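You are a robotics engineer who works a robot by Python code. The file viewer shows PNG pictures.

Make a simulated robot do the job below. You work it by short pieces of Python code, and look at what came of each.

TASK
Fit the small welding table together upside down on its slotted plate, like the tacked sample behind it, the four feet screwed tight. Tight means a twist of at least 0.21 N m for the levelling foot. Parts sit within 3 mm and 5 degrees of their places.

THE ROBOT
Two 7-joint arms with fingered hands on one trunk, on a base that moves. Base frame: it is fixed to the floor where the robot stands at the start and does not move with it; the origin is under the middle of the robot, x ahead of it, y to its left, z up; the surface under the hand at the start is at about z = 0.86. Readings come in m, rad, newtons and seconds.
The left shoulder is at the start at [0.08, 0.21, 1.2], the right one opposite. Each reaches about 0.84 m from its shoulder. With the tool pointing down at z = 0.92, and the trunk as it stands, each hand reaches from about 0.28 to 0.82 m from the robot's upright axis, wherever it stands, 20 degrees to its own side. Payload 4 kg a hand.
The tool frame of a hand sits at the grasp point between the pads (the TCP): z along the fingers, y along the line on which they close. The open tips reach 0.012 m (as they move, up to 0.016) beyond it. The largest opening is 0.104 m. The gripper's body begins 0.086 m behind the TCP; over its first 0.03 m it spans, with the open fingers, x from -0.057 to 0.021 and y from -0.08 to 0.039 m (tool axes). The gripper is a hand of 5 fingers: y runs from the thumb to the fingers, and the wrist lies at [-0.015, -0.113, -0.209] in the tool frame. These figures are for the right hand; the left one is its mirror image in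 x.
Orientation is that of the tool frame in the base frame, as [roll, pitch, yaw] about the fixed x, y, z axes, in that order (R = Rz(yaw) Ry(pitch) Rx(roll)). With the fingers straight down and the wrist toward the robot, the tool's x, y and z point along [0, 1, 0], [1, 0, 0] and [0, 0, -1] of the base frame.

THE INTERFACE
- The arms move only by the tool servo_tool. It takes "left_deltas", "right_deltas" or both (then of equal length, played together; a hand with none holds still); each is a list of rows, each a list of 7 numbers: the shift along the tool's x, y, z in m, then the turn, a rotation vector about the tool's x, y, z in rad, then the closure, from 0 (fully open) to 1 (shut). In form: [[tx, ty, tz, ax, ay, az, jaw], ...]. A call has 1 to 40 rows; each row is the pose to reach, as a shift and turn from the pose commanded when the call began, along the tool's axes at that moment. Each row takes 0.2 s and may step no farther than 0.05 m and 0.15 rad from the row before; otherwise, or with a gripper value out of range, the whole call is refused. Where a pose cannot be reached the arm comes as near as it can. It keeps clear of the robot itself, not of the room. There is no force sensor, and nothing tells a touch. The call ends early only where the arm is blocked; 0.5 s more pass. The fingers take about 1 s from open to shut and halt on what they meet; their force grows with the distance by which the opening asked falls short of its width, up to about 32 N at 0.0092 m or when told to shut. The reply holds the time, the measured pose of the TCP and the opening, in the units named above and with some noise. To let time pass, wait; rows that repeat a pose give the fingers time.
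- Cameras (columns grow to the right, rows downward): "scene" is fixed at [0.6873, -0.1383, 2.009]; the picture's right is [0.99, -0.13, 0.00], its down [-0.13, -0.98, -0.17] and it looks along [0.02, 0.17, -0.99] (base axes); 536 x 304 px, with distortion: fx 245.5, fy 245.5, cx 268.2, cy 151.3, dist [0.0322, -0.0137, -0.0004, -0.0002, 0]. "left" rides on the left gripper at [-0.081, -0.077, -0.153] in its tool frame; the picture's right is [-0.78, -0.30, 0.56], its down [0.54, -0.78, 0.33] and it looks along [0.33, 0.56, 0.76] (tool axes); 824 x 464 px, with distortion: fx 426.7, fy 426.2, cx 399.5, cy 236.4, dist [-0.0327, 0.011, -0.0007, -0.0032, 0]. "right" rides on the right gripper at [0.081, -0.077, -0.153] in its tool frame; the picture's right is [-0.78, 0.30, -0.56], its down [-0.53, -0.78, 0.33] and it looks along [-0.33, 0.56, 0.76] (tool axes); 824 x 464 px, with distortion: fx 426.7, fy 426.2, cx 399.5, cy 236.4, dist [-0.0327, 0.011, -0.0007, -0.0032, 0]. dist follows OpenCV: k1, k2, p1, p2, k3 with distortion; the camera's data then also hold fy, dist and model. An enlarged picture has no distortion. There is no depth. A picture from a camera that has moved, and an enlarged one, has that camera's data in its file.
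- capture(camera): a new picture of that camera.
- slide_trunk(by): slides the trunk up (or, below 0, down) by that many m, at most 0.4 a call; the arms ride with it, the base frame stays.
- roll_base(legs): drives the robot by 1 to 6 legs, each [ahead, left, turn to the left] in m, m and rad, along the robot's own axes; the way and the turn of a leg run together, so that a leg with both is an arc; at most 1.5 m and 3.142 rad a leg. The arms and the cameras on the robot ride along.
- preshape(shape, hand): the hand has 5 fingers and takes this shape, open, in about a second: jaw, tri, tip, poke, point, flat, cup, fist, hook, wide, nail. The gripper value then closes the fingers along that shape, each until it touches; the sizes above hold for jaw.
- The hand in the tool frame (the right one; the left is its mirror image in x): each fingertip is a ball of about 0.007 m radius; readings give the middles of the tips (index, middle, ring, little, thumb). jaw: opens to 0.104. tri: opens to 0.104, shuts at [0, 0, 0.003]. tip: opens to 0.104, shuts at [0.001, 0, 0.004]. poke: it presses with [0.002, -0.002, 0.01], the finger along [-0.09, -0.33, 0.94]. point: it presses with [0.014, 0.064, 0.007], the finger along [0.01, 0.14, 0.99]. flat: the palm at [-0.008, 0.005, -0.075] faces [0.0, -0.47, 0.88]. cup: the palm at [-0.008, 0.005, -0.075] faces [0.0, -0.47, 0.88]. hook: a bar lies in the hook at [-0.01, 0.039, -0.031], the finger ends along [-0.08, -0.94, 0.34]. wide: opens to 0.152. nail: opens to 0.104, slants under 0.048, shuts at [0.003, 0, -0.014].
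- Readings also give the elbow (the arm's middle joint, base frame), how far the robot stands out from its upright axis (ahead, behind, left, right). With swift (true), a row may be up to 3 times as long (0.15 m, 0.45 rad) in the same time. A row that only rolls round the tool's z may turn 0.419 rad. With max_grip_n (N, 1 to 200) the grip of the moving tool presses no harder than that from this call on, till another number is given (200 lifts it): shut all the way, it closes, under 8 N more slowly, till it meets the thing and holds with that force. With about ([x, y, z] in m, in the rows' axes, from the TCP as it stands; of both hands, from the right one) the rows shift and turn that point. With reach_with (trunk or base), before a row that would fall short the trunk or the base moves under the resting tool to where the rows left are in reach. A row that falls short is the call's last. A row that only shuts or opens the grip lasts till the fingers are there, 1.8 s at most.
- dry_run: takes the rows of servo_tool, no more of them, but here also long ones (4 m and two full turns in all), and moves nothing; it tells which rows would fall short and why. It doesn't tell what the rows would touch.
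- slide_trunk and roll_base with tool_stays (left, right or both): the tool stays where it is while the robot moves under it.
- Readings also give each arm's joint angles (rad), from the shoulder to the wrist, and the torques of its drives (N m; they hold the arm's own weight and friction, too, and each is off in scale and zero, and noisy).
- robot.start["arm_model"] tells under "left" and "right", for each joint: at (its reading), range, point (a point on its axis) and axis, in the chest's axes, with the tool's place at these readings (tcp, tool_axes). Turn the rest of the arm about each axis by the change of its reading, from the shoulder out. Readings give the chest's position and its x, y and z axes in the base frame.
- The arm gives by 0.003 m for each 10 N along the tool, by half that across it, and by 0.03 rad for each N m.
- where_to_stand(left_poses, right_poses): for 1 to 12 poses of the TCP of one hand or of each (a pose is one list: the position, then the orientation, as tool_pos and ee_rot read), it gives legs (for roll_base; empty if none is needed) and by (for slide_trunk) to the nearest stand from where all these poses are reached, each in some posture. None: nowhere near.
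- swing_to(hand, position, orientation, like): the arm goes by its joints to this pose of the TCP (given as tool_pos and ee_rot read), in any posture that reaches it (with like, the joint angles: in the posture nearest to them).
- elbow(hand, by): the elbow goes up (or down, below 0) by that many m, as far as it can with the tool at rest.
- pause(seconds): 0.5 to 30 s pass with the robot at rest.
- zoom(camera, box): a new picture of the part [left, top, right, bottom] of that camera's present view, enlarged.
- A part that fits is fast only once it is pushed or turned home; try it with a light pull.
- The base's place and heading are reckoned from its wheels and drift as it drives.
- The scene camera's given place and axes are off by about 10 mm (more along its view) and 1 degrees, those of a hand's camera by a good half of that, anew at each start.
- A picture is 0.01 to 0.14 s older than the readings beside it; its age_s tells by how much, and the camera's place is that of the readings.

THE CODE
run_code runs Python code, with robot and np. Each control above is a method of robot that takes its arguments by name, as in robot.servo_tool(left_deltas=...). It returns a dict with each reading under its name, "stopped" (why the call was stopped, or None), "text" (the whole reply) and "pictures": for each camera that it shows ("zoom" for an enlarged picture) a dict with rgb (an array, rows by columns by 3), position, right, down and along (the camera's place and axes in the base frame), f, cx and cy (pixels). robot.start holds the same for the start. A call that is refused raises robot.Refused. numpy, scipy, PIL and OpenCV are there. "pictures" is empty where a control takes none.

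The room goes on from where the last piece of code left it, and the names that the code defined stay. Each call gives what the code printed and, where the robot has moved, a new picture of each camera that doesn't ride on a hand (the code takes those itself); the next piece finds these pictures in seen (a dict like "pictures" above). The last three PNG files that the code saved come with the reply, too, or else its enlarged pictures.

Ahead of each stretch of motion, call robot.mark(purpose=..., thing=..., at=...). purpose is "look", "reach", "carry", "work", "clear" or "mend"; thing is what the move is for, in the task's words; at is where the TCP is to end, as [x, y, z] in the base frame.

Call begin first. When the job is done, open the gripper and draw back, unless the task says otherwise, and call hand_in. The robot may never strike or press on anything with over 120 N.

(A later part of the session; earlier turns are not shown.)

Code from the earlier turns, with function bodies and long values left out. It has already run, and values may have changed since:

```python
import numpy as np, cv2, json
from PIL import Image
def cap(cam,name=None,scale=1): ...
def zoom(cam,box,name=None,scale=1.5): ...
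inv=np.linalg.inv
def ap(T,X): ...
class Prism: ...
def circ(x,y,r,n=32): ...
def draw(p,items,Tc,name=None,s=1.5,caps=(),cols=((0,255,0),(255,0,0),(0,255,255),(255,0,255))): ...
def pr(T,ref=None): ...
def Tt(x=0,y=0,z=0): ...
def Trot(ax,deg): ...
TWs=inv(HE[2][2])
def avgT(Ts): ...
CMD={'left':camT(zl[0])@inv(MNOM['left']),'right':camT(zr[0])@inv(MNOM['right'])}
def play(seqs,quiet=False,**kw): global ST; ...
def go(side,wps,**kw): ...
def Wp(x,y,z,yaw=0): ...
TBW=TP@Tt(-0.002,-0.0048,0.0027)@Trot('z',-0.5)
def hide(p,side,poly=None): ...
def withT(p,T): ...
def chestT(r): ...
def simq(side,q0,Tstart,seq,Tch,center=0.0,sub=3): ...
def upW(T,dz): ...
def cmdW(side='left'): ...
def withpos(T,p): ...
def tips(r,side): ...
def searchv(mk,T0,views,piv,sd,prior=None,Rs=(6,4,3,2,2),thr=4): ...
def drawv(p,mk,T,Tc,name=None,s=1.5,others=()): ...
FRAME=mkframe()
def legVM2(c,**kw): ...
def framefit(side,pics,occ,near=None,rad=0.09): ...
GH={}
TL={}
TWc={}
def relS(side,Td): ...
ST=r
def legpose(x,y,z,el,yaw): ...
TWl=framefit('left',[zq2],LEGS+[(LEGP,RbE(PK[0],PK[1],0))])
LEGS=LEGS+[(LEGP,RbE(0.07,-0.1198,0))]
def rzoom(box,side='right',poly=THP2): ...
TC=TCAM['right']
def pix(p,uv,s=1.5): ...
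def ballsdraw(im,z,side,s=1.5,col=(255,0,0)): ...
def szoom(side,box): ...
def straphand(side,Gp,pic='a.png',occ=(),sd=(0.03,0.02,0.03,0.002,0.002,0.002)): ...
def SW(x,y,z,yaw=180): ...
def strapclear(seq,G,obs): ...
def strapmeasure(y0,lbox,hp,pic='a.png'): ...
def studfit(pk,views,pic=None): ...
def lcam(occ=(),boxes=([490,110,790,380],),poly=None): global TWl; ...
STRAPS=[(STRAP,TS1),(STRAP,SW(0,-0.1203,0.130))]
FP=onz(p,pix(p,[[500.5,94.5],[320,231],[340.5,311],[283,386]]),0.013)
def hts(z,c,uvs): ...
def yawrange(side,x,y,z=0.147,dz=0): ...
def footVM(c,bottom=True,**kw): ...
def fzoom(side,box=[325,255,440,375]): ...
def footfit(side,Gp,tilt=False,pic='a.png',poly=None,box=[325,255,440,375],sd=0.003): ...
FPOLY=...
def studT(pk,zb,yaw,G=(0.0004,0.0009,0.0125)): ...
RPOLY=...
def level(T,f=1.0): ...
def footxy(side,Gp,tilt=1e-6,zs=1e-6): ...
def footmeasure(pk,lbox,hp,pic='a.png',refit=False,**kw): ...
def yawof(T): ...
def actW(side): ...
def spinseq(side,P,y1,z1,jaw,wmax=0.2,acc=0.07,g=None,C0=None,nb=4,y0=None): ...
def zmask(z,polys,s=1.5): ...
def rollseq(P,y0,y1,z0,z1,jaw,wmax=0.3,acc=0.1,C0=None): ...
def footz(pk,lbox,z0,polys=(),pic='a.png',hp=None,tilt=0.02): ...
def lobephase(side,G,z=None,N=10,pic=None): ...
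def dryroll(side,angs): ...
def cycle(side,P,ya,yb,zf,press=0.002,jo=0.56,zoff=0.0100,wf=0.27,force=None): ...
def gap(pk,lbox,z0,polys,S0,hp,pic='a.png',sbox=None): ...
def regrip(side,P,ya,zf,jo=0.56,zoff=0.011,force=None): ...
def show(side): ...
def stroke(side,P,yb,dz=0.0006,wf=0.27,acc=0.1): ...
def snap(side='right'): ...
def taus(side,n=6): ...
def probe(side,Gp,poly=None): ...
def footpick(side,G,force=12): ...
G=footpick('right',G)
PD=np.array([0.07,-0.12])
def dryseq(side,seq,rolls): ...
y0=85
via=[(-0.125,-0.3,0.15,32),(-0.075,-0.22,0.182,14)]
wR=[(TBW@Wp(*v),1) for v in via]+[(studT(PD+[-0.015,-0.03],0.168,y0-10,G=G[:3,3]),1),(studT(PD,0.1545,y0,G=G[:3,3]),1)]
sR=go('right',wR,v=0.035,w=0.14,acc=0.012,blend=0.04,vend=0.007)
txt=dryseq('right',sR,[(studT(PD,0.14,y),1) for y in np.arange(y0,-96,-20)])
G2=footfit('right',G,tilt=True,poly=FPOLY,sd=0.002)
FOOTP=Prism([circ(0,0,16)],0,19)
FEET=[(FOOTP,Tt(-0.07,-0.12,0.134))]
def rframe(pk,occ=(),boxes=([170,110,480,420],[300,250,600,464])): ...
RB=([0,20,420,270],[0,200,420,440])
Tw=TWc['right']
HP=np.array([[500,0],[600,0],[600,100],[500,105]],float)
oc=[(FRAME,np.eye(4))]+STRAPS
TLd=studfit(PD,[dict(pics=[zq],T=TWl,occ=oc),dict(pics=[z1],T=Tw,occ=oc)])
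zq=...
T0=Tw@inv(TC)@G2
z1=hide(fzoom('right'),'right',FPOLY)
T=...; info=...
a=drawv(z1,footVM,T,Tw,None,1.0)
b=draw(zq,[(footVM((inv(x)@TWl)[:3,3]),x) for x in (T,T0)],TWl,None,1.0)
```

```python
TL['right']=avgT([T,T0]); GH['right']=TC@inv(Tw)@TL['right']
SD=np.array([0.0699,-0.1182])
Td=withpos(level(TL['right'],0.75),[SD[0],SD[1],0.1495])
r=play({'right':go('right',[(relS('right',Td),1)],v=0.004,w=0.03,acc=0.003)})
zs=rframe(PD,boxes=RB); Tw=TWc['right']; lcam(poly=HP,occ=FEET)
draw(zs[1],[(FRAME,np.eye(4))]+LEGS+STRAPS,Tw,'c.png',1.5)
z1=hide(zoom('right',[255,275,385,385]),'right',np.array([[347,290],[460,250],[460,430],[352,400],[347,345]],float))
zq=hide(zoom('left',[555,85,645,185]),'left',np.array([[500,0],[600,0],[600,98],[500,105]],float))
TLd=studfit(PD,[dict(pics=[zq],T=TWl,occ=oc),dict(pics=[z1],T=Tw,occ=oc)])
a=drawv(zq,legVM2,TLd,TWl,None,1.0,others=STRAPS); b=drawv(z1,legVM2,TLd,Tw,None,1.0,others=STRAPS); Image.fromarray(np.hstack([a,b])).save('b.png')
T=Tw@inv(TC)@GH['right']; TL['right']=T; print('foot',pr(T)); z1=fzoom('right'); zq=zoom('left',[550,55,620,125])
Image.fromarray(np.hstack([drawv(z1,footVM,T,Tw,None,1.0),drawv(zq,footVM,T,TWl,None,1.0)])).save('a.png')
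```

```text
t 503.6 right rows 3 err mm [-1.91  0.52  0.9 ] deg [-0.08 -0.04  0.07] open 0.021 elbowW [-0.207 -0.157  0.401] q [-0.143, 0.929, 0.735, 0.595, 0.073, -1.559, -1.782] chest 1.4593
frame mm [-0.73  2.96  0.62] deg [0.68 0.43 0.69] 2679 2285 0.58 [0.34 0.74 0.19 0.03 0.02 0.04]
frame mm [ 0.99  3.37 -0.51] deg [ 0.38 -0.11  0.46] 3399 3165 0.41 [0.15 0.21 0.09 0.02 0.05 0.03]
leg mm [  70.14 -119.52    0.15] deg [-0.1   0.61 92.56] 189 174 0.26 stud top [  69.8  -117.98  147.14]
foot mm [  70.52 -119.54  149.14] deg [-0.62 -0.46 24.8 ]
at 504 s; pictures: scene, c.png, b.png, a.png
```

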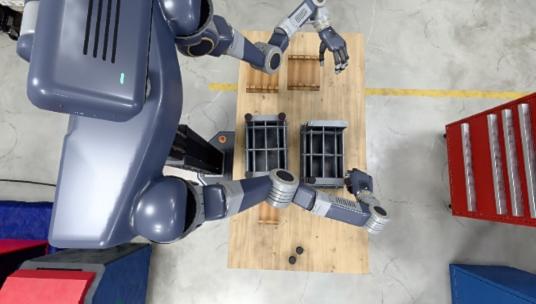

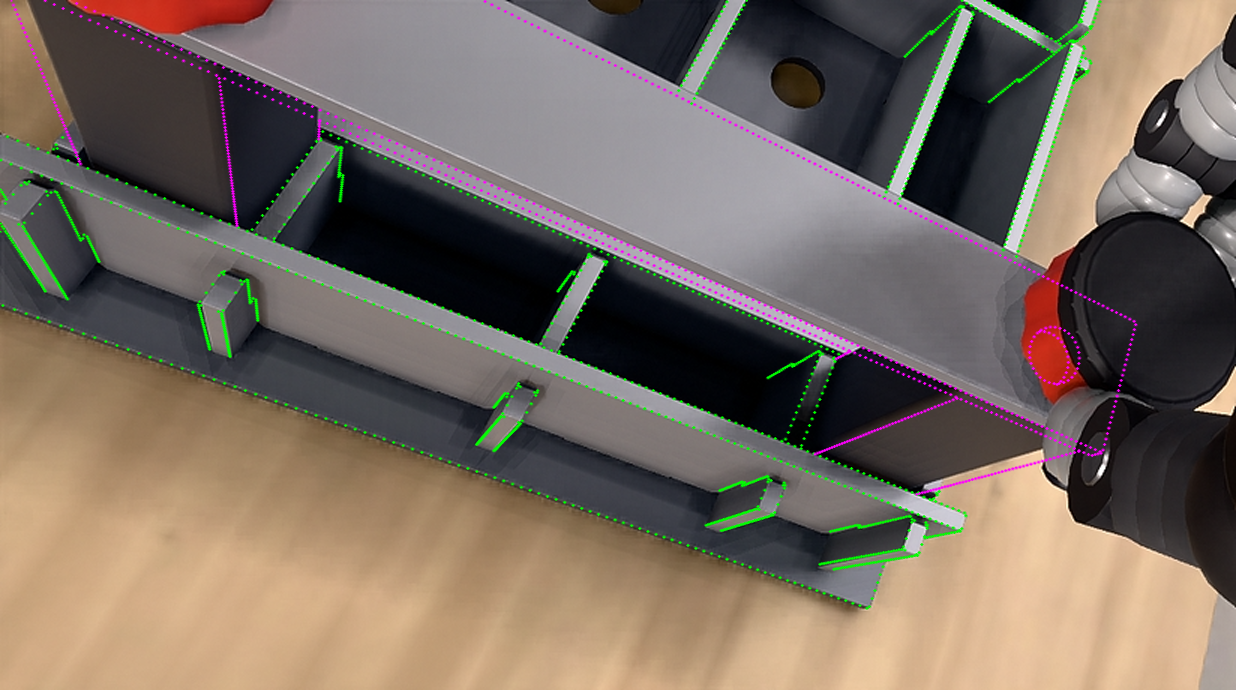

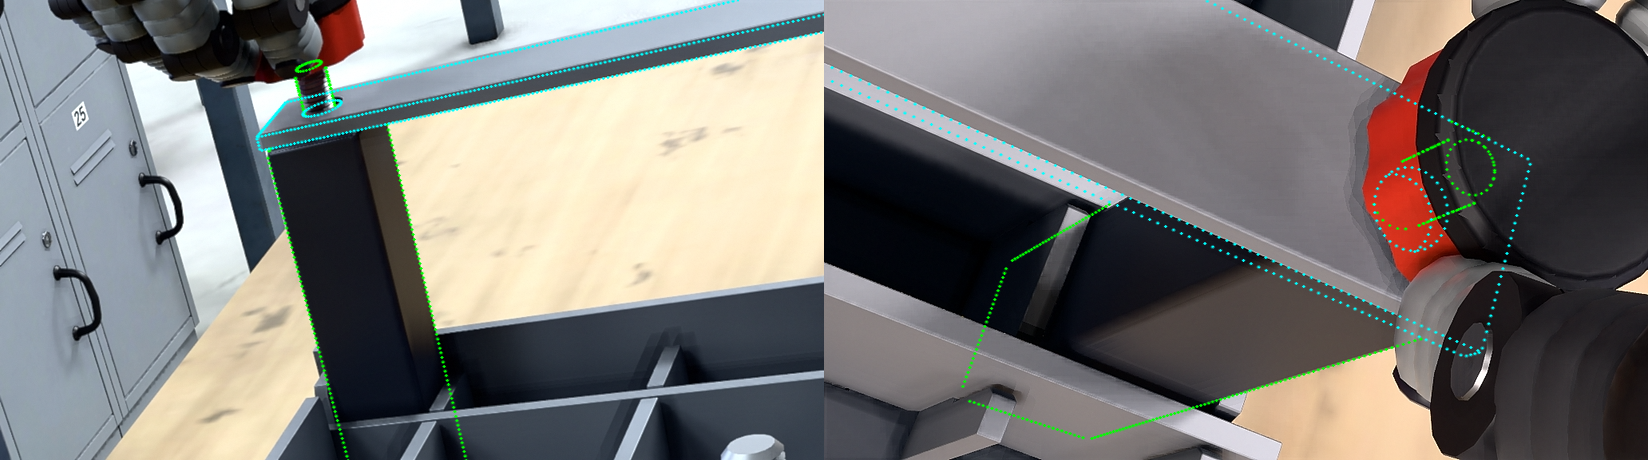

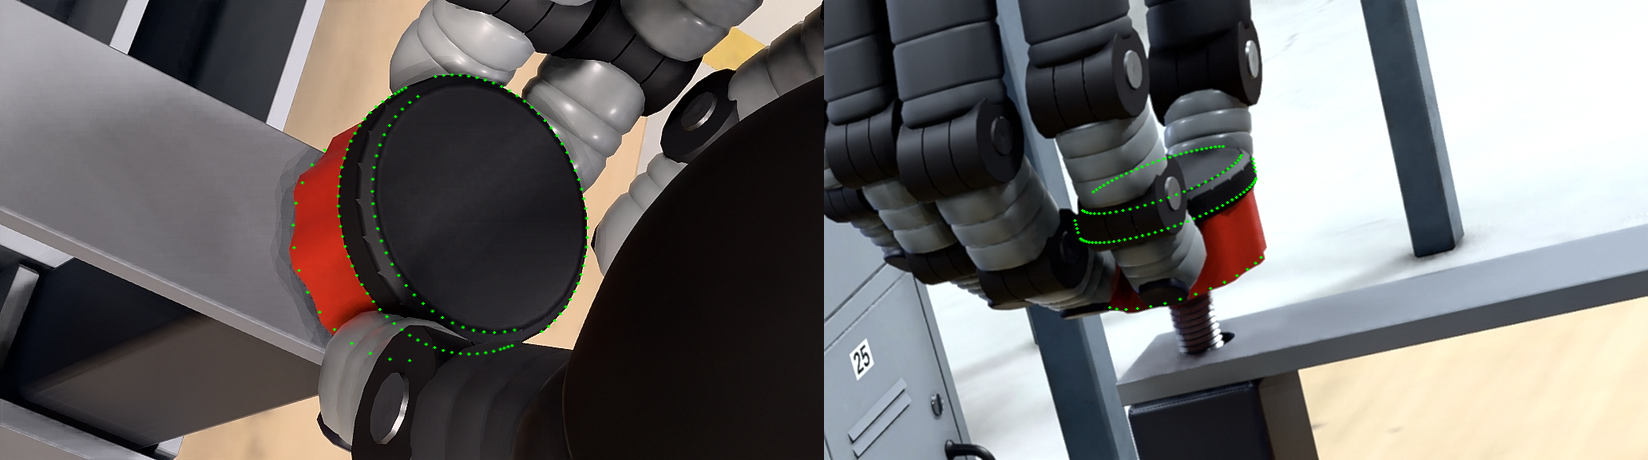

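```python
SD=np.array([0.0699,-0.1184]); Tl0=level(TL['right'],0.5)
s=[(relS('right',withpos(Tl0,[SD[0],SD[1],z])),1) for z in (0.1486,0.147,0.145,0.143)]
r=play({'right':s},quiet=True); show('right')
HP=np.array([[500,0],[605,0],[605,108],[500,113]],float)
def footmeasure(pk,lbox,hp,boxes,pic='a.png'):
    zs=rframe(pk,boxes=boxes); Tw=TWc['right']; lcam(poly=hp,occ=FEET)
    T=Tw@inv(TC)@GH['right']; TL['right']=T; print('foot',pr(T))
    z1=fzoom('right'); zq=zoom('left',lbox)
    Image.fromarray(np.hstack([drawv(z1,footVM,T,Tw,None,1.0),drawv(zq,footVM,T,TWl,None,1.0)])).save(pic); return T
T=footmeasure(PD,[555,65,620,125],HP,RB)
```

```text
t 504.6 yaw 86 err mm [-1.66 -1.35  0.24] deg [-0.15 -0.16  0.07] q [-0.13  0.93  0.74  0.56  0.08 -1.54 -1.78] tau [2.89, 14.98, -0.11, 5.28, 1.12, -0.4, -0.08] tips y [19.2, 17.1, 11.3, 14.2, -18.9] None
frame mm [ 0.78  1.02 -1.64] deg [0.35 0.33 0.74] 2700 2253 0.58 [0.33 0.7  0.18 0.03 0.02 0.04]
frame mm [ 1.04  3.38 -0.55] deg [ 0.38 -0.12  0.47] 3447 3182 0.42 [0.16 0.21 0.09 0.02 0.05 0.03]
foot mm [  69.39 -117.61  143.66] deg [ 0.02 -0.21 24.79]
at 505 s; pictures: scene, a.png
```

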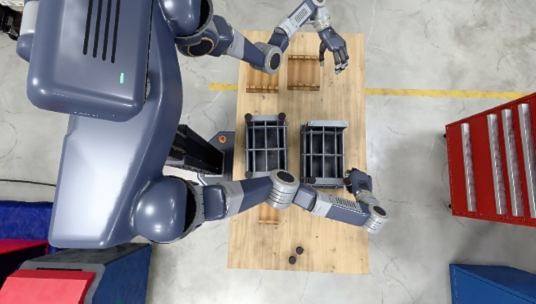

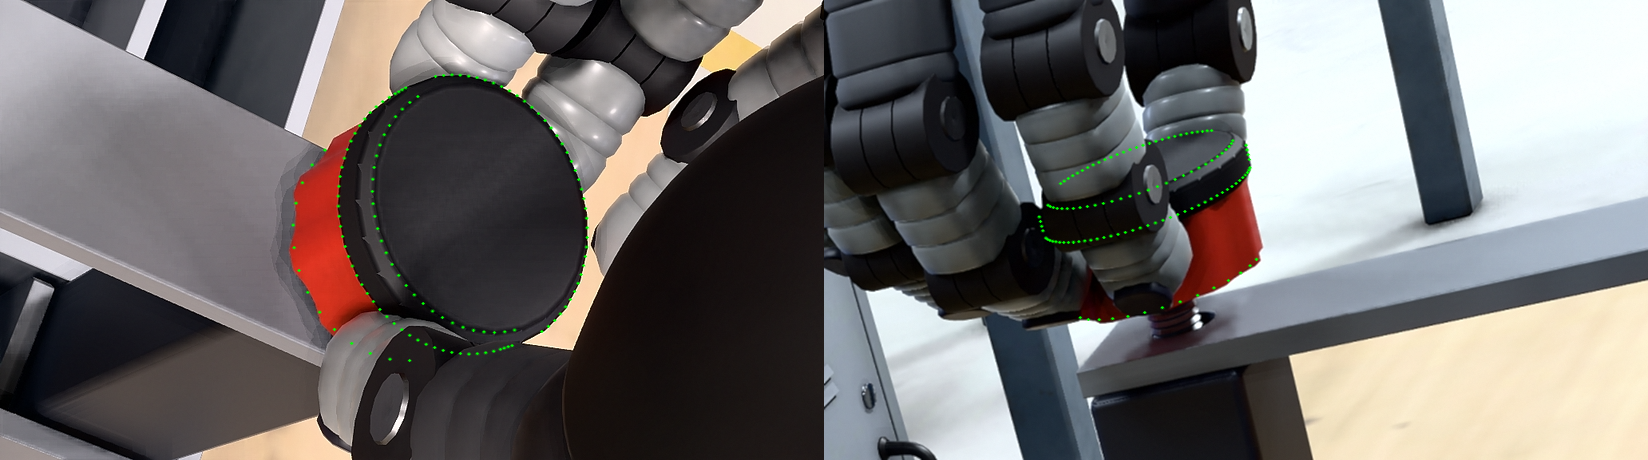

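```python
C0=cmdW('right')
s=[(TBW@Tt(0.0002,-0.0004,-0.003)@C0,1),(TBW@Tt(0.0003,-0.0006,-0.0058)@C0,1)]
r=play({'right':s},quiet=True); show('right')
T=footmeasure(PD,[555,65,620,125],HP,RB)
g=np.array([0,0.0005,0.006]); print('cmd',ap(cmdW('right'),g),'act',ap(actW('right'),g))
print(dryroll('right',list(range(20,161,20))+[170,175,180,185,190,195,200]));print(dryroll('right',[-5,-10,-15,-20,-25]))
```

```text
t 505.3 yaw 86 err mm [-2.52  2.2  -2.43] deg [-0.27 -0.22  0.25] q [-0.12  0.93  0.73  0.54  0.08 -1.52 -1.79] tau [3.06, 13.15, -0.32, 4.02, 0.52, -0.13, -0.11] tips y [18.2, 17.1, 11.3, 14.2, -18.9] None
frame mm [ 0.49  2.42 -0.2 ] deg [0.47 0.33 0.67] 2633 2193 0.58 [0.34 0.78 0.2  0.03 0.02 0.04]
frame mm [-0.54  4.23 -1.3 ] deg [ 0.36 -0.03  0.44] 3463 3190 0.42 [0.15 0.21 0.09 0.02 0.05 0.03]
foot mm [  70.07 -117.93  140.14] deg [ 0.03 -0.31 24.75]
cmd [ 0.0703 -0.118   0.1419] act [ 0.0731 -0.116   0.1443]
right hand would fall short: row 14, 15 (row 14: joint 4 at its end (1 is at the shoulder); short by 0.003 m and 0.122 rad; the last pose is in reach with the trunk moved by -0.1 m; with reach_with the robot looks for a place from which the rows are in reach)

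right hand would fall short: row 5 (row 5: joint 4 at its end (1 is at the shoulder); short by 0.003 m and 0.122 rad; the last pose is in reach with the trunk moved by -0.05 m; with reach_with the robot looks for a place from which the rows are in reach)
at 505 s; pictures: scene, a.png
```

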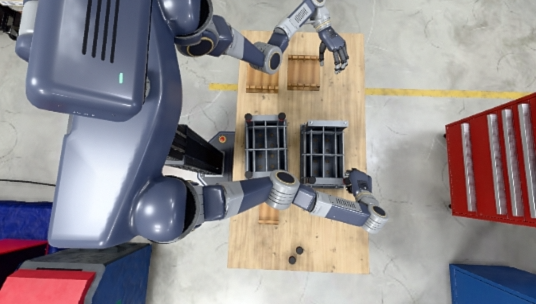

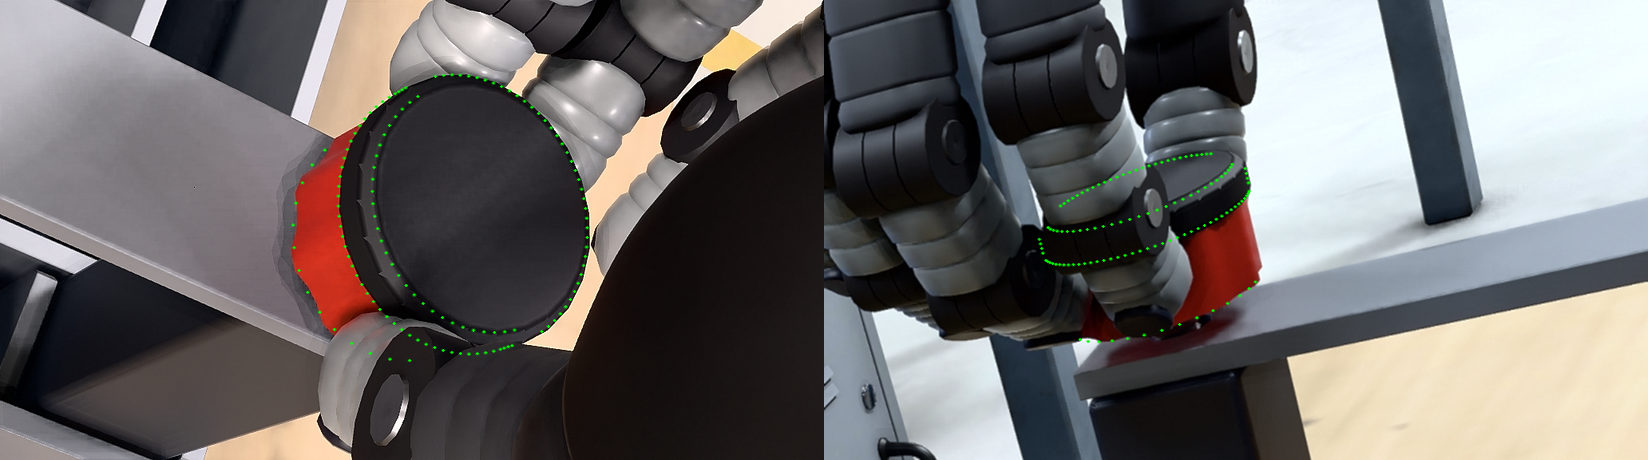

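```python
robot.mark(purpose='work',thing='levelling foot',at=[float(x) for x in CMD['right'][:3,3]])
PS=np.array([0.0702,-0.1184]); print(pr(cmdW('right')))
y_=yawof(cmdW('right'))
r=play({'right':rollseq(PS,y_,-88,0,cmdW('right')[2,3]-0.0005,1,wmax=0.22,acc=0.08)},quiet=True); show('right'); TOT=y_+88
HP=np.array([[500,0],[625,0],[625,108],[500,113]],float); LB=[555,65,620,125]
zq=zoom('left',LB,'c.png',1.5)
G,i0=probe('right',GH['right']); Image.fromarray(i0).save('b.png')
```

```text
mm [  70.53 -118.62  147.92] deg [178.91  -2.17 175.63]
t 509.1 yaw -88 err mm [ 2.61  0.88 -2.48] deg [-0.21  0.52  0.11] q [-0.62  1.02  1.08  0.49 -1.54 -1.43  1.86] tau [3.39, 13.13, -0.77, 3.35, -0.09, -0.17, -0.03] tips y [18.2, 16.5, 11.3, 14.2, -20.5] None
   foot [-0.8  2.5 11.8] 95 0.57 lobe [0.1, 0.56, 0.44, 65.0]
at 509 s; pictures: scene, c.png, b.png
```

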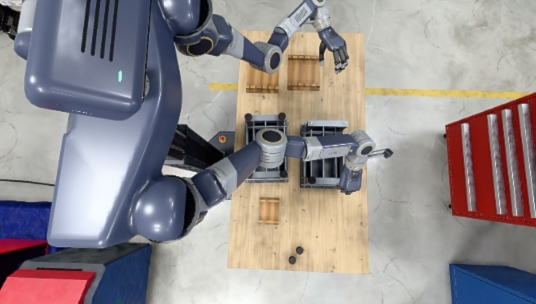

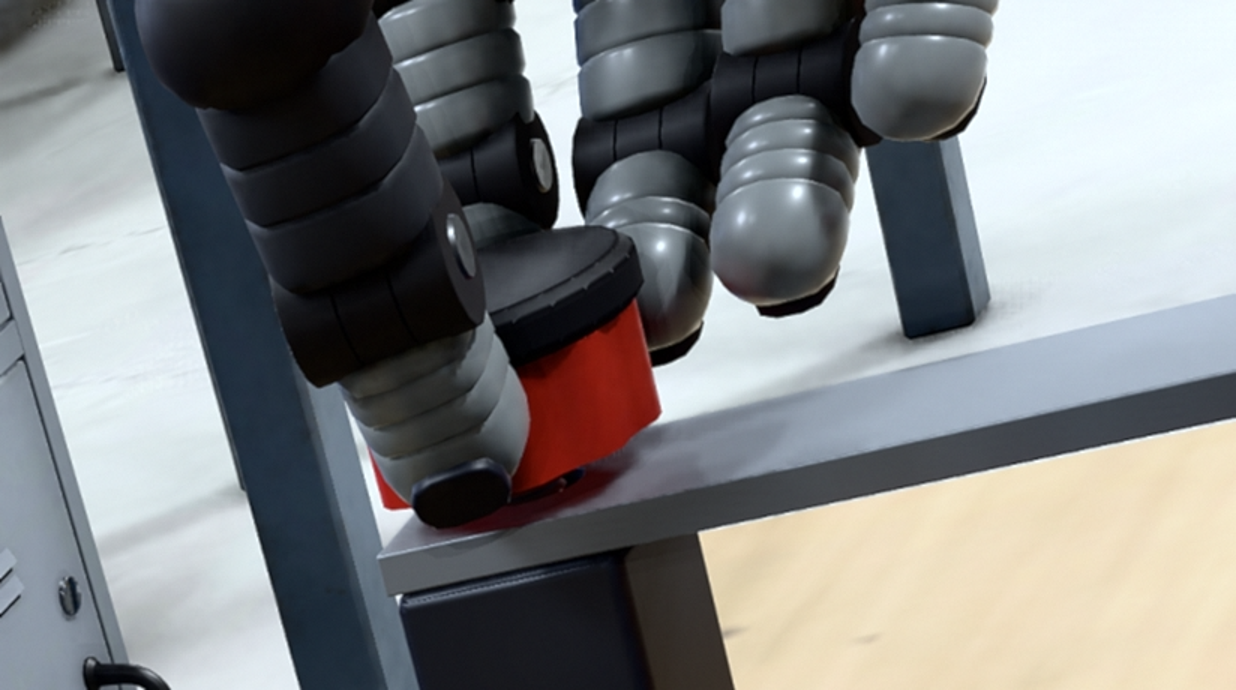

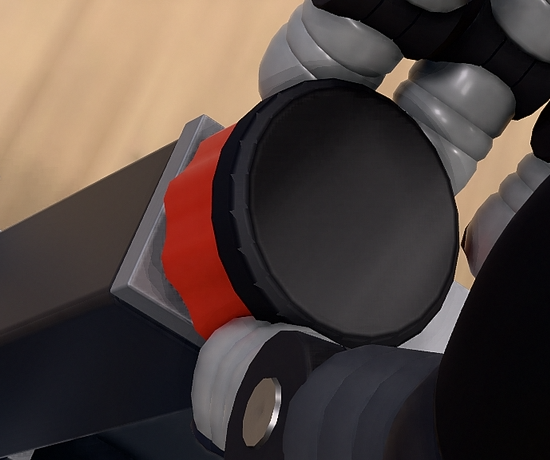

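```python
def lcam(occ=(),boxes=([490,110,790,380],),poly=None):
    global TWl
    zs=[zoom('left',b) for b in boxes]
    if poly is not None: zs=[hide(z,'left',poly) for z in zs]
    TWl=framefit('left',zs,LEGS+STRAPS+FEET+list(occ)); return zs
PLd=[[(0,0),(480,0),(495,280),(540,420),(525,520),(400,545),(0,545)]]
SDn=np.array([0.07,-0.1195])
zf_=0.1403-TOT/360*0.00125
gap(SDn,LB,zf_,PLd,STRAPS[1][1],HP,pic=None)
for k in range(2):
    r=cycle('right',PS,92,-88,zf_,press=0.0015 if k==0 else 0.0007,zoff=0.0105); TOT+=180; zf_=0.1403-TOT/360*0.00125
    print('TOT',TOT,'expect',zf_); gap(SDn,LB,zf_,PLd,STRAPS[1][1],HP,pic='ac'[k]+'.png'); G,i0=probe('right',G)
```

```text
frame mm [-0.31  4.31 -1.26] deg [ 0.38 -0.04  0.45] 3439 3152 0.41 [0.15 0.21 0.09 0.02 0.05 0.03]
strap mm [  -0.09 -122.98  130.  ] deg [   0.     -0.   -179.46] foot [  71.15 -122.32  139.06] 47 35 0.42
rows 27 dt 7.7 err mm [ 0.93  1.12 -0.8 ] deg [-0.21  0.23  0.22] q [-0.63  1.02  1.1   0.51 -1.56 -1.44  1.85] tau [3.14, 15.38, -1.67, 4.31, -0.65, -0.51, 0.0] tips y [19.8, 20.1, 13.9, 16.7, -17.4] None
TOT 353.5925311708497 expect 0.13907224815565677
frame mm [ 0.41  4.02 -0.12] deg [ 0.26 -0.07  0.36] 3427 3160 0.42 [0.16 0.21 0.09 0.02 0.05 0.03]
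strap mm [  -0.41 -123.03  130.  ] deg [  0.     0.   179.94] foot [  69.62 -123.11  138.66] 57 44 0.48
   foot [-1.2  4.6 11.4] 84 0.75 lobe [25.2, 0.3, 0.44, 60.0]
rows 27 dt 7.6 err mm [ 0.6   0.97 -0.43] deg [0.03 0.23 0.22] q [-0.63  1.03  1.11  0.5  -1.57 -1.43  1.85] tau [3.22, 15.09, -1.74, 4.16, -0.62, -0.56, -0.03] tips y [19.0, 17.6, 13.1, 13.5, -18.7] None
TOT 533.5925311708497 expect 0.1384472481556568
frame mm [ 0.6   3.7  -0.35] deg [ 0.26 -0.05  0.35] 3425 3146 0.41 [0.15 0.2  0.08 0.02 0.05 0.03]
strap mm [  -0.17 -122.13  130.  ] deg [   0.     -0.   -179.36] foot [  69.49 -121.35  138.16] 52 40 0.62
   foot [-0.8  3.1 11.6] 89 0.83 lobe [23.0, 0.36, 0.39, 61.0]
at 524 s; pictures: scene, a.png, c.png
```

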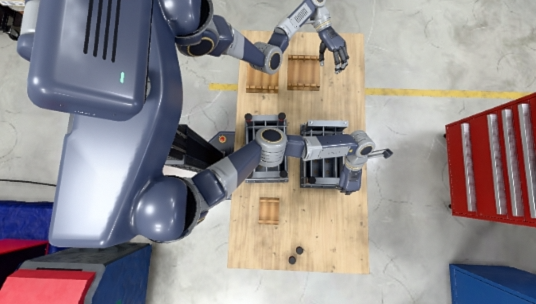

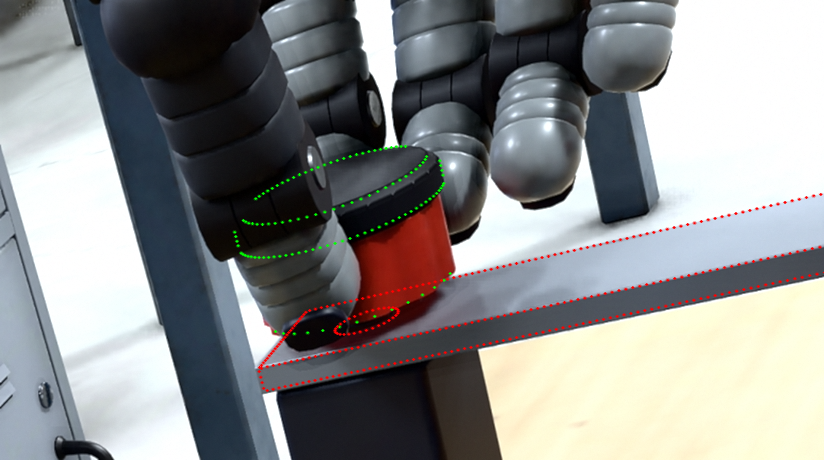

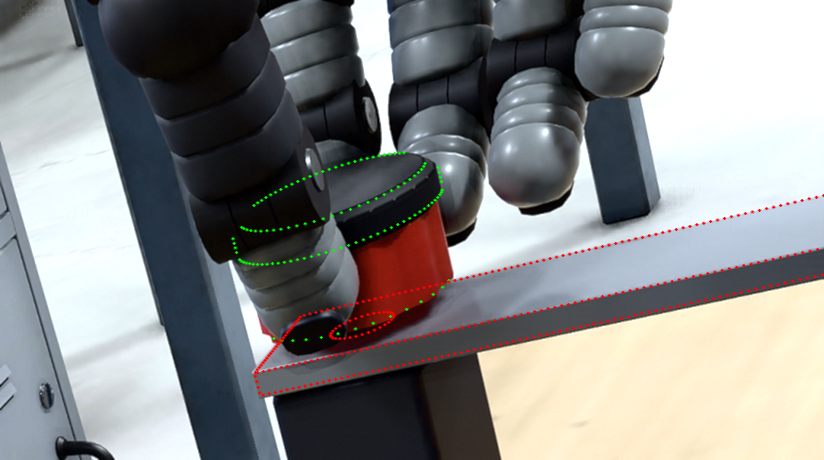

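```python
PS=np.array([0.0700,-0.1181])
for k in range(5):
    r=cycle('right',PS,92,-88,zf_,press=0.0006,zoff=0.0105); TOT+=180; zf_=0.1403-TOT/360*0.00125
    print('TOT',round(TOT),'expect %.1f'%(zf_*1e3)); zm=gap(SDn,LB,zf_,PLd,STRAPS[1][1],HP,pic='a.png'); G,i0=probe('right',withpos(G,[0,0.003,0.0115]))
    if r['stopped'] or abs(G[0,3])>0.004 or abs(zm-zf_)>0.0012 or r['right_gripper_width']<0.017: print('check'); break
Image.fromarray(i0).save('b.png')
```

```text
rows 27 dt 7.7 err mm [1.48 1.18 0.85] deg [-0.26  0.11  0.39] q [-0.63  1.03  1.13  0.49 -1.59 -1.43  1.87] tau [2.88, 15.69, -1.94, 4.09, -0.69, -0.51, -0.03] tips y [19.0, 18.0, 12.5, 14.2, -18.7] None
TOT 714 expect 137.8
frame mm [ 0.44  3.81 -0.32] deg [ 0.26 -0.06  0.35] 3431 3177 0.41 [0.14 0.2  0.08 0.02 0.05 0.03]
strap mm [  -0.28 -122.11  130.  ] deg [   0.     -0.   -179.39] foot [  68.81 -121.36  137.64] 46 36 0.26
   foot [-1.1  2.9 11.5] 78 0.95 lobe [18.8, 0.51, 0.38, 61.0]
rows 27 dt 8.5 err mm [1.92 0.   0.52] deg [-0.15  0.06 -0.06] q [-0.64  1.04  1.17  0.5  -1.63 -1.42  1.85] tau [2.39, 14.5, -1.63, 3.36, 0.0, -0.13, -0.09] tips y [16.2, 15.2, 9.5, 11.4, -22.5] None
TOT 894 expect 137.2
frame mm [ 0.63  3.87 -0.31] deg [ 0.26 -0.04  0.35] 3420 3182 0.41 [0.14 0.2  0.08 0.02 0.05 0.03]
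strap mm [  -0.38 -121.88  130.  ] deg [   0.      0.   -179.01] foot [  69.45 -120.66  136.81] 43 32 0.78
   foot [-1.4  0.4 12.5] 65 0.93 lobe [18.3, 0.57, 0.32, 61.0]
rows 27 dt 7.7 err mm [1.78 1.13 0.1 ] deg [-0.21  0.34  0.11] q [-0.63  1.03  1.14  0.49 -1.6  -1.42  1.86] tau [3.1, 16.36, -2.1, 4.12, -0.72, -0.06, 0.01] tips y [18.0, 16.2, 11.7, 13.6, -20.0] None
TOT 1074 expect 136.6
frame mm [ 0.48  4.04 -0.1 ] deg [ 0.3  -0.05  0.36] 3427 3194 0.4 [0.14 0.19 0.08 0.02 0.05 0.03]
strap mm [   0.64 -121.48  130.  ] deg [   0.    -0.  -178.5] foot [  70.92 -119.65  135.28] 40 27 0.55
   foot [ 0.2  2.4 11.2] 96 0.62 lobe [8.3, 0.63, 0.3, 66.0]
check
at 548 s; pictures: scene, a.png, b.png
```

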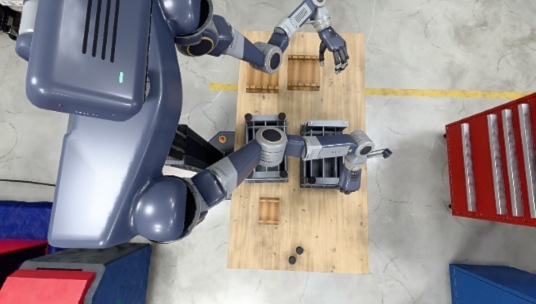

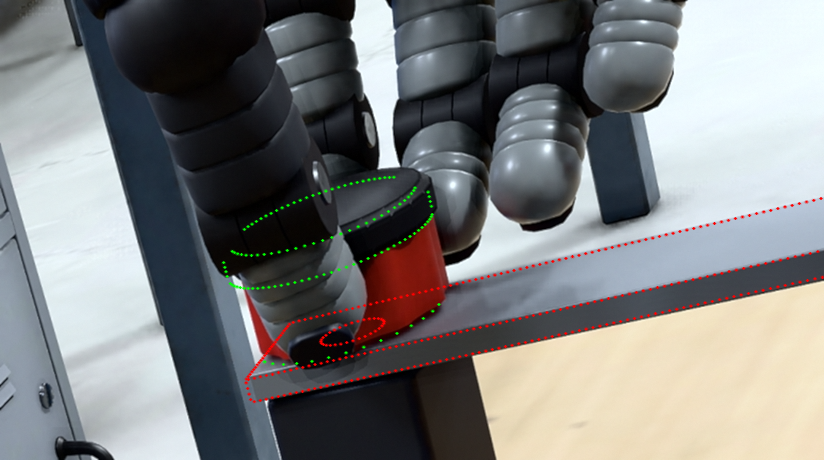

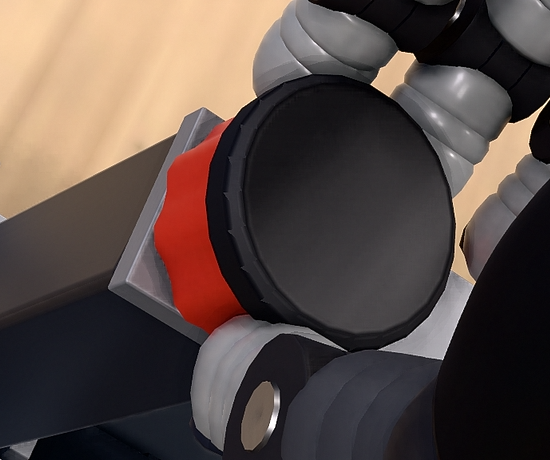

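```python
for k in range(2):
    r=cycle('right',PS,92,-88,zf_,press=0.0006,zoff=0.0107); TOT+=180; zf_=0.1403-TOT/360*0.00125
    print('TOT',round(TOT),'expect %.1f'%(zf_*1e3)); zm=gap(SDn,LB,zf_,PLd,STRAPS[1][1],HP,pic='a.png'); G,i0=probe('right',withpos(G,[0,0.003,0.0115]))
    if r['stopped'] or abs(G[0,3])>0.004 or r['right_gripper_width']<0.017: print('check'); break
Image.fromarray(i0).save('b.png'); zq=zoom('left',LB,'c.png',1.5)
```

```text
rows 27 dt 7.9 err mm [ 2.22  1.37 -0.43] deg [-0.15  0.17  0.22] q [-0.62  1.04  1.16  0.48 -1.62 -1.42  1.87] tau [2.83, 14.67, -1.56, 3.7, -0.45, -0.61, -0.04] tips y [17.8, 17.4, 12.5, 14.9, -19.4] None
TOT 1254 expect 135.9
frame mm [ 0.71  4.31 -0.18] deg [ 0.27 -0.05  0.36] 3455 3209 0.41 [0.14 0.2  0.08 0.02 0.04 0.03]
strap mm [   0.64 -121.64  130.  ] deg [   0.      0.   -178.61] foot [  69.27 -119.94  135.79] 51 31 0.47
   foot [-1.1  2.4 12.4] 87 0.73 lobe [5.1, 0.62, 0.4, 62.0]
rows 27 dt 7.7 err mm [ 2.05  0.89 -0.65] deg [-0.09  0.4  -0.01] q [-0.63  1.03  1.16  0.5  -1.61 -1.42  1.86] tau [2.8, 16.23, -2.03, 3.93, -0.57, -0.46, -0.02] tips y [18.2, 17.4, 10.5, 13.6, -19.3] None
TOT 1434 expect 135.3
frame mm [ 0.4   4.02 -0.05] deg [ 0.29 -0.06  0.36] 3443 3172 0.41 [0.14 0.2  0.08 0.02 0.05 0.03]
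strap mm [   0.84 -121.32  130.  ] deg [   0.      0.   -178.32] foot [  69.31 -119.27  135.55] 52 36 0.66
   foot [-0.5  2.8 12.2] 92 0.65 lobe [0.7, 0.41, 0.43, 60.0]
at 564 s; pictures: scene, a.png, b.png, c.png
```

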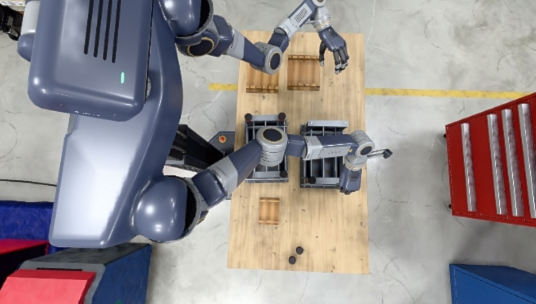

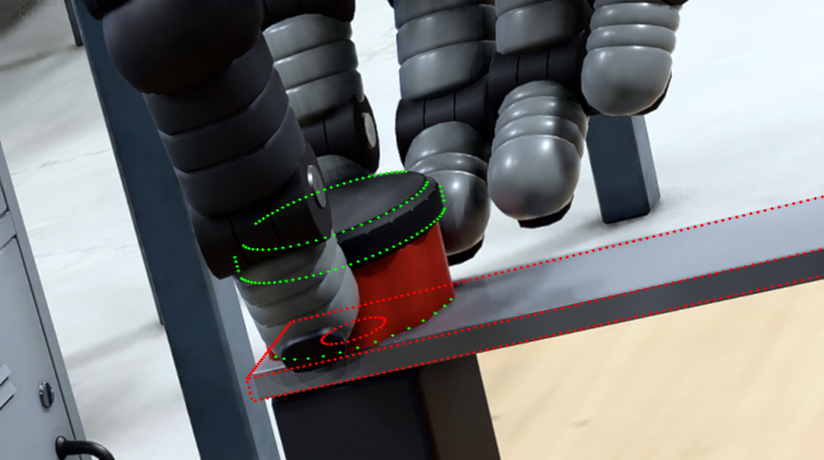

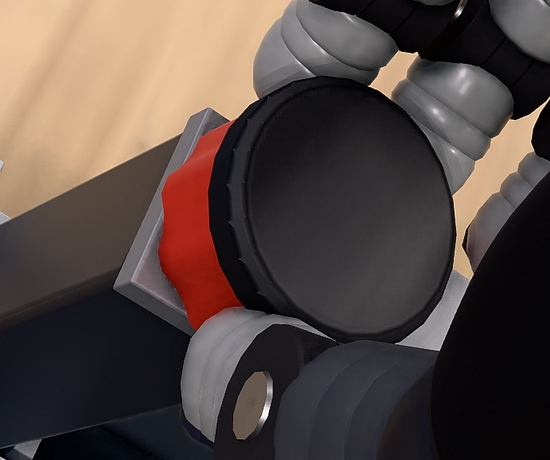

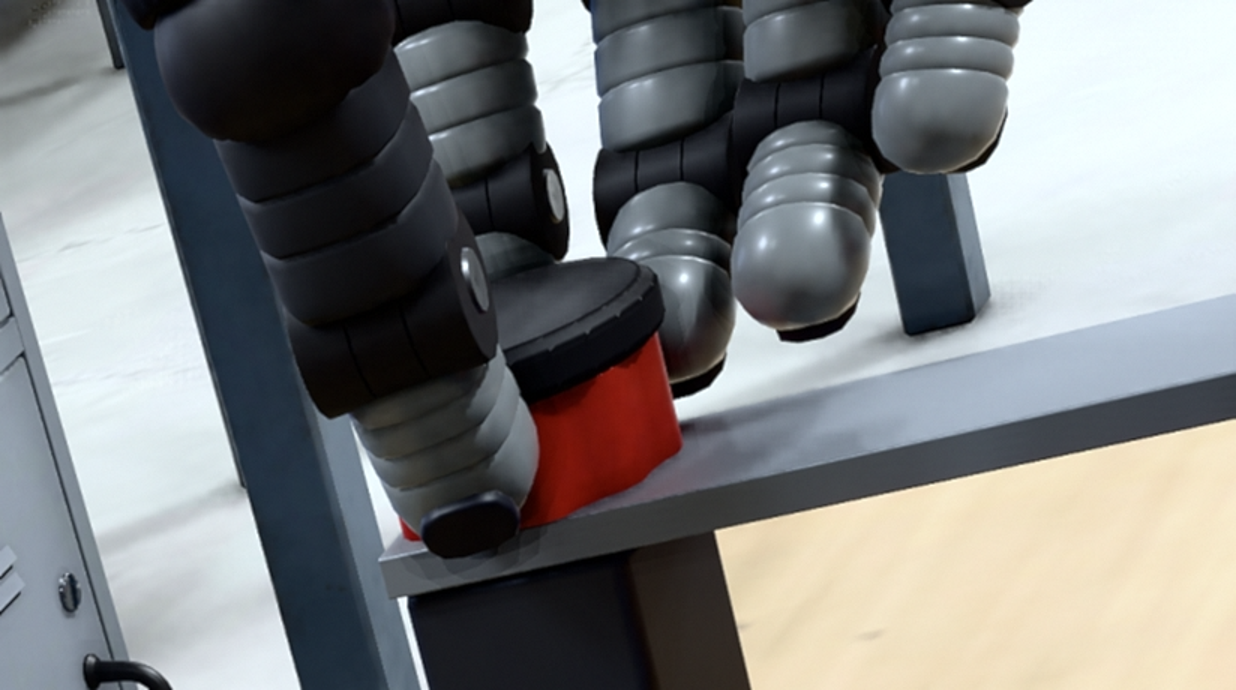

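```python
def tighten(side,P,steps,G,thr=0.2,tau0=-0.05):
    global TOT
    ims=[]; sg=1
    for st in steps:
        C0=cmdW(side); y=yawof(C0)
        if st>9: sq=rollseq(P,y,y-st,0,C0[2,3]-st/360*0.00125,1,wmax=0.25,acc=0.1)
        else: sq=[(TBW@Wp(P[0],P[1],C0[2,3],y-st),1)]
        r=play({side:sq},quiet=True); TOT+=st; print('TOT',round(TOT),end=' '); show(side); print('   thumb',tips(r,side)[4]); G,i1=probe(side,G); ims.append(i1)
        if r[side+'_joint torques'][6]-tau0>thr or abs(G[0,3])>0.004 or r[side+'_gripper_width']<0.015: break
    Image.fromarray(np.hstack(ims[-3:])).save('a.png'); return G
regrip('right',PS,92,zf_,zoff=0.011,force=32); G,i0=probe('right',withpos(G,[0,0.003,0.0115]))
G=tighten('right',PS,[100,27,27,26],G,thr=0.1)
```

```text
t 569.2 yaw 92 err mm [-0.71 -1.39 -0.18] deg [-0.38 -0.34  0.08] q [-0.13  0.96  0.79  0.51 -0.01 -1.54 -1.91] tau [3.32, 16.53, 0.1, 5.17, 1.05, -0.31, -0.09] tips y [18.0, 17.4, 10.5, 13.1, -19.0] None
   foot [-1.8  3.1 12.1] 82 0.83 lobe [0.9, 0.34, 0.45, 59.0]
TOT 1534 t 571.6 yaw -8 err mm [-0.36  1.7   1.18] deg [-0.66  0.29 -0.16] q [-0.93  0.69  1.28  1.26 -0.58 -0.85 -0.1 ] tau [3.96, 10.93, -2.43, 7.79, -0.2, 1.35, 0.1] tips y [18.3, 17.4, 10.5, 13.1, -19.6] None
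   thumb [-2.9, -19.6, 1.7]
   foot [-3.3  3.5 12.5] 72 0.77 lobe [24.7, 0.27, 0.41, 66.0]
at 572 s; pictures: scene, a.png
```

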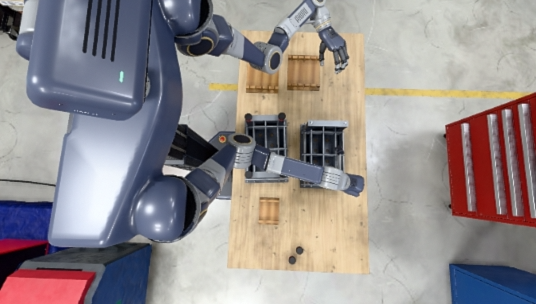

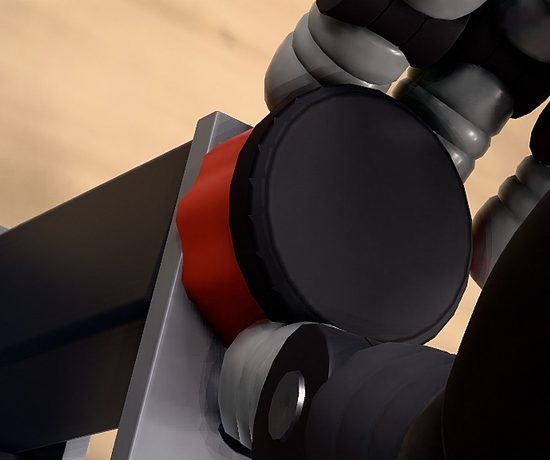

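```python
def tighten(side,P,steps,G,thr=0.2,tau0=-0.05,xmax=0.006):
    global TOT
    ims=[]
    for st in steps:
        C0=cmdW(side); y=yawof(C0)
        if st>9: sq=rollseq(P,y,y-st,0,C0[2,3]-st/360*0.00125,1,wmax=0.25,acc=0.1)
        else: sq=[(TBW@Wp(P[0],P[1],C0[2,3],y-st),1)]
        r=play({side:sq},quiet=True); TOT+=st; print('TOT',round(TOT),end=' '); show(side); print('   thumb',tips(r,side)[4]); G,i1=probe(side,G); ims.append(i1)
        if r[side+'_joint torques'][6]-tau0>thr or abs(G[0,3])>xmax or r[side+'_gripper_width']<0.015: break
    Image.fromarray(np.hstack(ims[-3:])).save('a.png'); return G
G=tighten('right',PS,[8,8,8],G,thr=0.3)
```

```text
TOT 1542 t 572.5 yaw -16 err mm [-0.04  2.14  0.38] deg [-0.49  0.23 -0.49] q [-0.96  0.72  1.31  1.24 -0.75 -0.84  0.11] tau [4.33, 11.08, -2.99, 7.52, -0.45, 0.69, 0.13] tips y [18.0, 17.4, 10.5, 13.1, -19.6] None
   thumb [-2.9, -19.6, 1.7]
   foot [-2.5  3.4 12.8] 72 0.98 lobe [22.4, 0.24, 0.46, 67.0]
TOT 1550 t 573.0 yaw -24 err mm [1.72 1.25 0.38] deg [-0.61  0.11 -0.29] q [-0.98  0.76  1.34  1.21 -0.94 -0.83  0.34] tau [3.52, 10.13, -2.34, 6.18, -0.33, 0.24, 0.14] tips y [18.0, 17.4, 10.5, 13.1, -19.0] None
   thumb [-3.8, -19.0, 2.0]
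   foot [-2.6  3.2 12.4] 71 0.99 lobe [18.4, 0.29, 0.47, 69.0]
TOT 1558 t 573.7 yaw -32 err mm [2.09 1.08 0.08] deg [-0.15  0.06 -0.44] q [-0.97  0.8   1.33  1.16 -1.1  -0.86  0.55] tau [3.44, 9.81, -2.4, 7.26, -0.69, -0.19, 0.16] tips y [18.0, 18.2, 10.5, 13.1, -19.3] None
   thumb [-1.6, -19.3, 2.5]
   foot [-3.2  3.3 12.3] 69 0.89 lobe [13.6, 0.62, 0.28, 62.0]
at 574 s; pictures: scene, a.png
```

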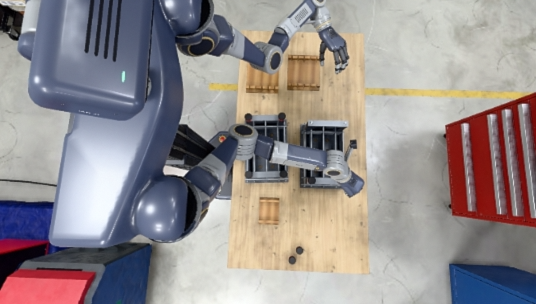

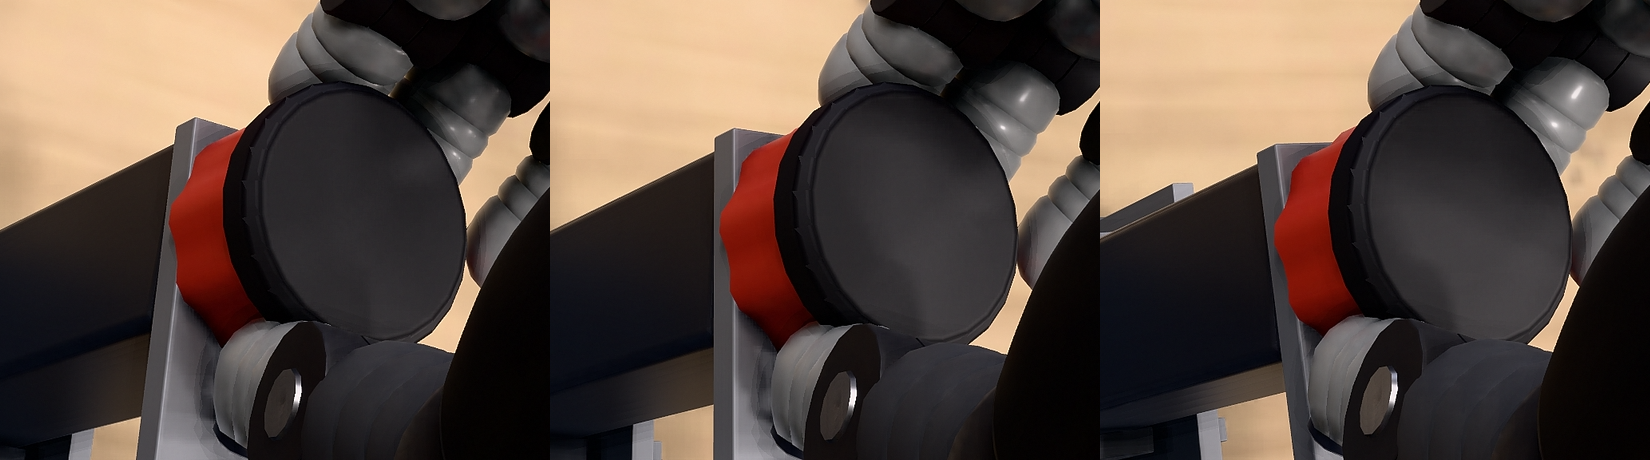

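```python
G=tighten('right',PS,[8,8,8],G,thr=0.3)
```

```text
TOT 1566 t 574.3 yaw -40 err mm [2.9  2.77 0.98] deg [-0.49  0.11 -0.94] q [-0.96  0.82  1.31  1.1  -1.24 -0.91  0.78] tau [4.05, 10.86, -2.29, 6.57, -0.75, -0.29, 0.2] tips y [16.8, 17.7, 10.5, 13.1, -18.9] None
   thumb [-3.3, -18.9, 1.6]
   foot [-4.   3.6 12.6] 68 0.84 lobe [9.7, 0.65, 0.29, 64.0]
TOT 1574 t 574.9 yaw -48 err mm [-1.11  1.99  0.78] deg [-0.66 -0.06 -0.17] q [-0.93  0.84  1.28  1.03 -1.35 -0.98  1.  ] tau [2.31, 14.22, -4.12, 6.21, -0.1, 1.19, 0.31] tips y [19.0, 12.1, 10.5, 13.1, -16.9] None
   thumb [-0.3, -16.9, 2.7]
   foot [ 3.4  4.  11.2] 96 0.54 lobe [0.9, 0.61, 0.24, 69.0]
at 575 s; pictures: scene, a.png
```

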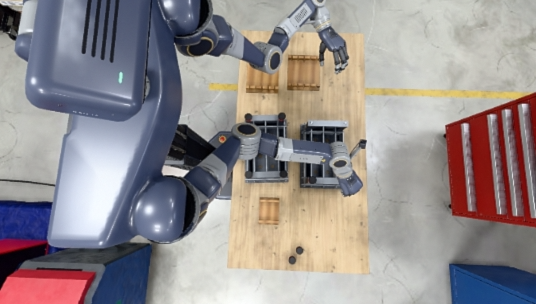

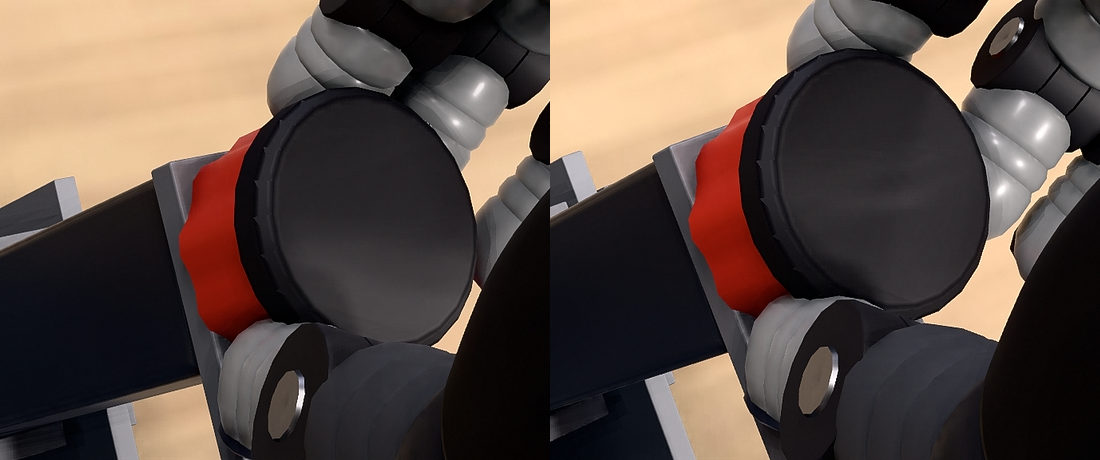

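```python
robot.mark(purpose='clear',thing='levelling foot',at=[float(x) for x in upW(CMD['right'],0.04)[:3,3]])
r=play({'right':[(CMD['right'],0.55)]},quiet=True); show('right')
FEET=[(FOOTP,Tt(-0.07,-0.12,0.134)),(FOOTP,Tt(0.07,-0.12,0.134))]
p=withT(zoom('scene',[280,225,335,275],'a.png',1.5),TWs)
yA=15; k=2; PB=np.array([-0.07,0.12]); PA=np.array([0.07,0.12]); Tch=chestT(ST)
wR=[(upW(CMD['right'],0.035),0.58),(TBW@Wp(0.04,-0.26,0.165,-15),0.58),(TBW@Wp(FP[k,0]+0.02,FP[k,1]+0.01,0.10,yA-4),0.58),(TBW@Wp(FP[k,0],FP[k,1],0.05,yA),0.58)]
sR=go('right',wR,v=0.042,w=0.145,acc=0.014,blend=0.04,vend=0.009)
o=simq('right',ST['right_joint angles'],CMD['right'],sR,Tch,center=0.05); print(len(sR),[np.round(q[:4],2).tolist() for q,P in o[::3]],np.round(o[-1][0],2))
for via in [[(-0.05,-0.36,0.15,25),(0.0,-0.15,0.2,60),(-0.05,0.06,0.19,105)],[(-0.08,-0.33,0.16,25),(-0.04,-0.12,0.2,60),(-0.06,0.06,0.19,105)]]:
    back=[(TBW@Wp(FP[k,0],FP[k,1],0.006,yA),1),(TBW@Wp(FP[k,0],FP[k,1],0.04,yA),1)]+[(TBW@Wp(*v),1) for v in via]+[(studT(PB,0.154,115),1)]
    print(dryseq('right',sR,back+[(studT(PB,0.137,y),1) for y in (115,75,35,-5,-45,-60,-70,-80)]))
```

```text
t 576.3 yaw -48 err mm [1.03 2.14 0.08] deg [-0.38  0.29 -0.17] q [-0.92  0.85  1.28  1.03 -1.35 -0.99  1.  ] tau [2.88, 11.37, -2.75, 5.16, -0.46, 0.29, -0.06] tips y [30.8, 31.6, 31.0, 33.2, -31.7] None
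15 [[-0.92, 0.85, 1.25, 1.03], [-0.92, 0.74, 1.29, 1.32], [-0.67, 0.5, 1.24, 1.47], [-0.28, 0.35, 1.17, 1.43], [0.08, 0.36, 1.07, 1.21]] [ 0.16  0.35  1.02  1.15  0.36 -1.25 -1.52]
every row is in reach

every row is in reach
at 576 s; pictures: scene, a.png
```

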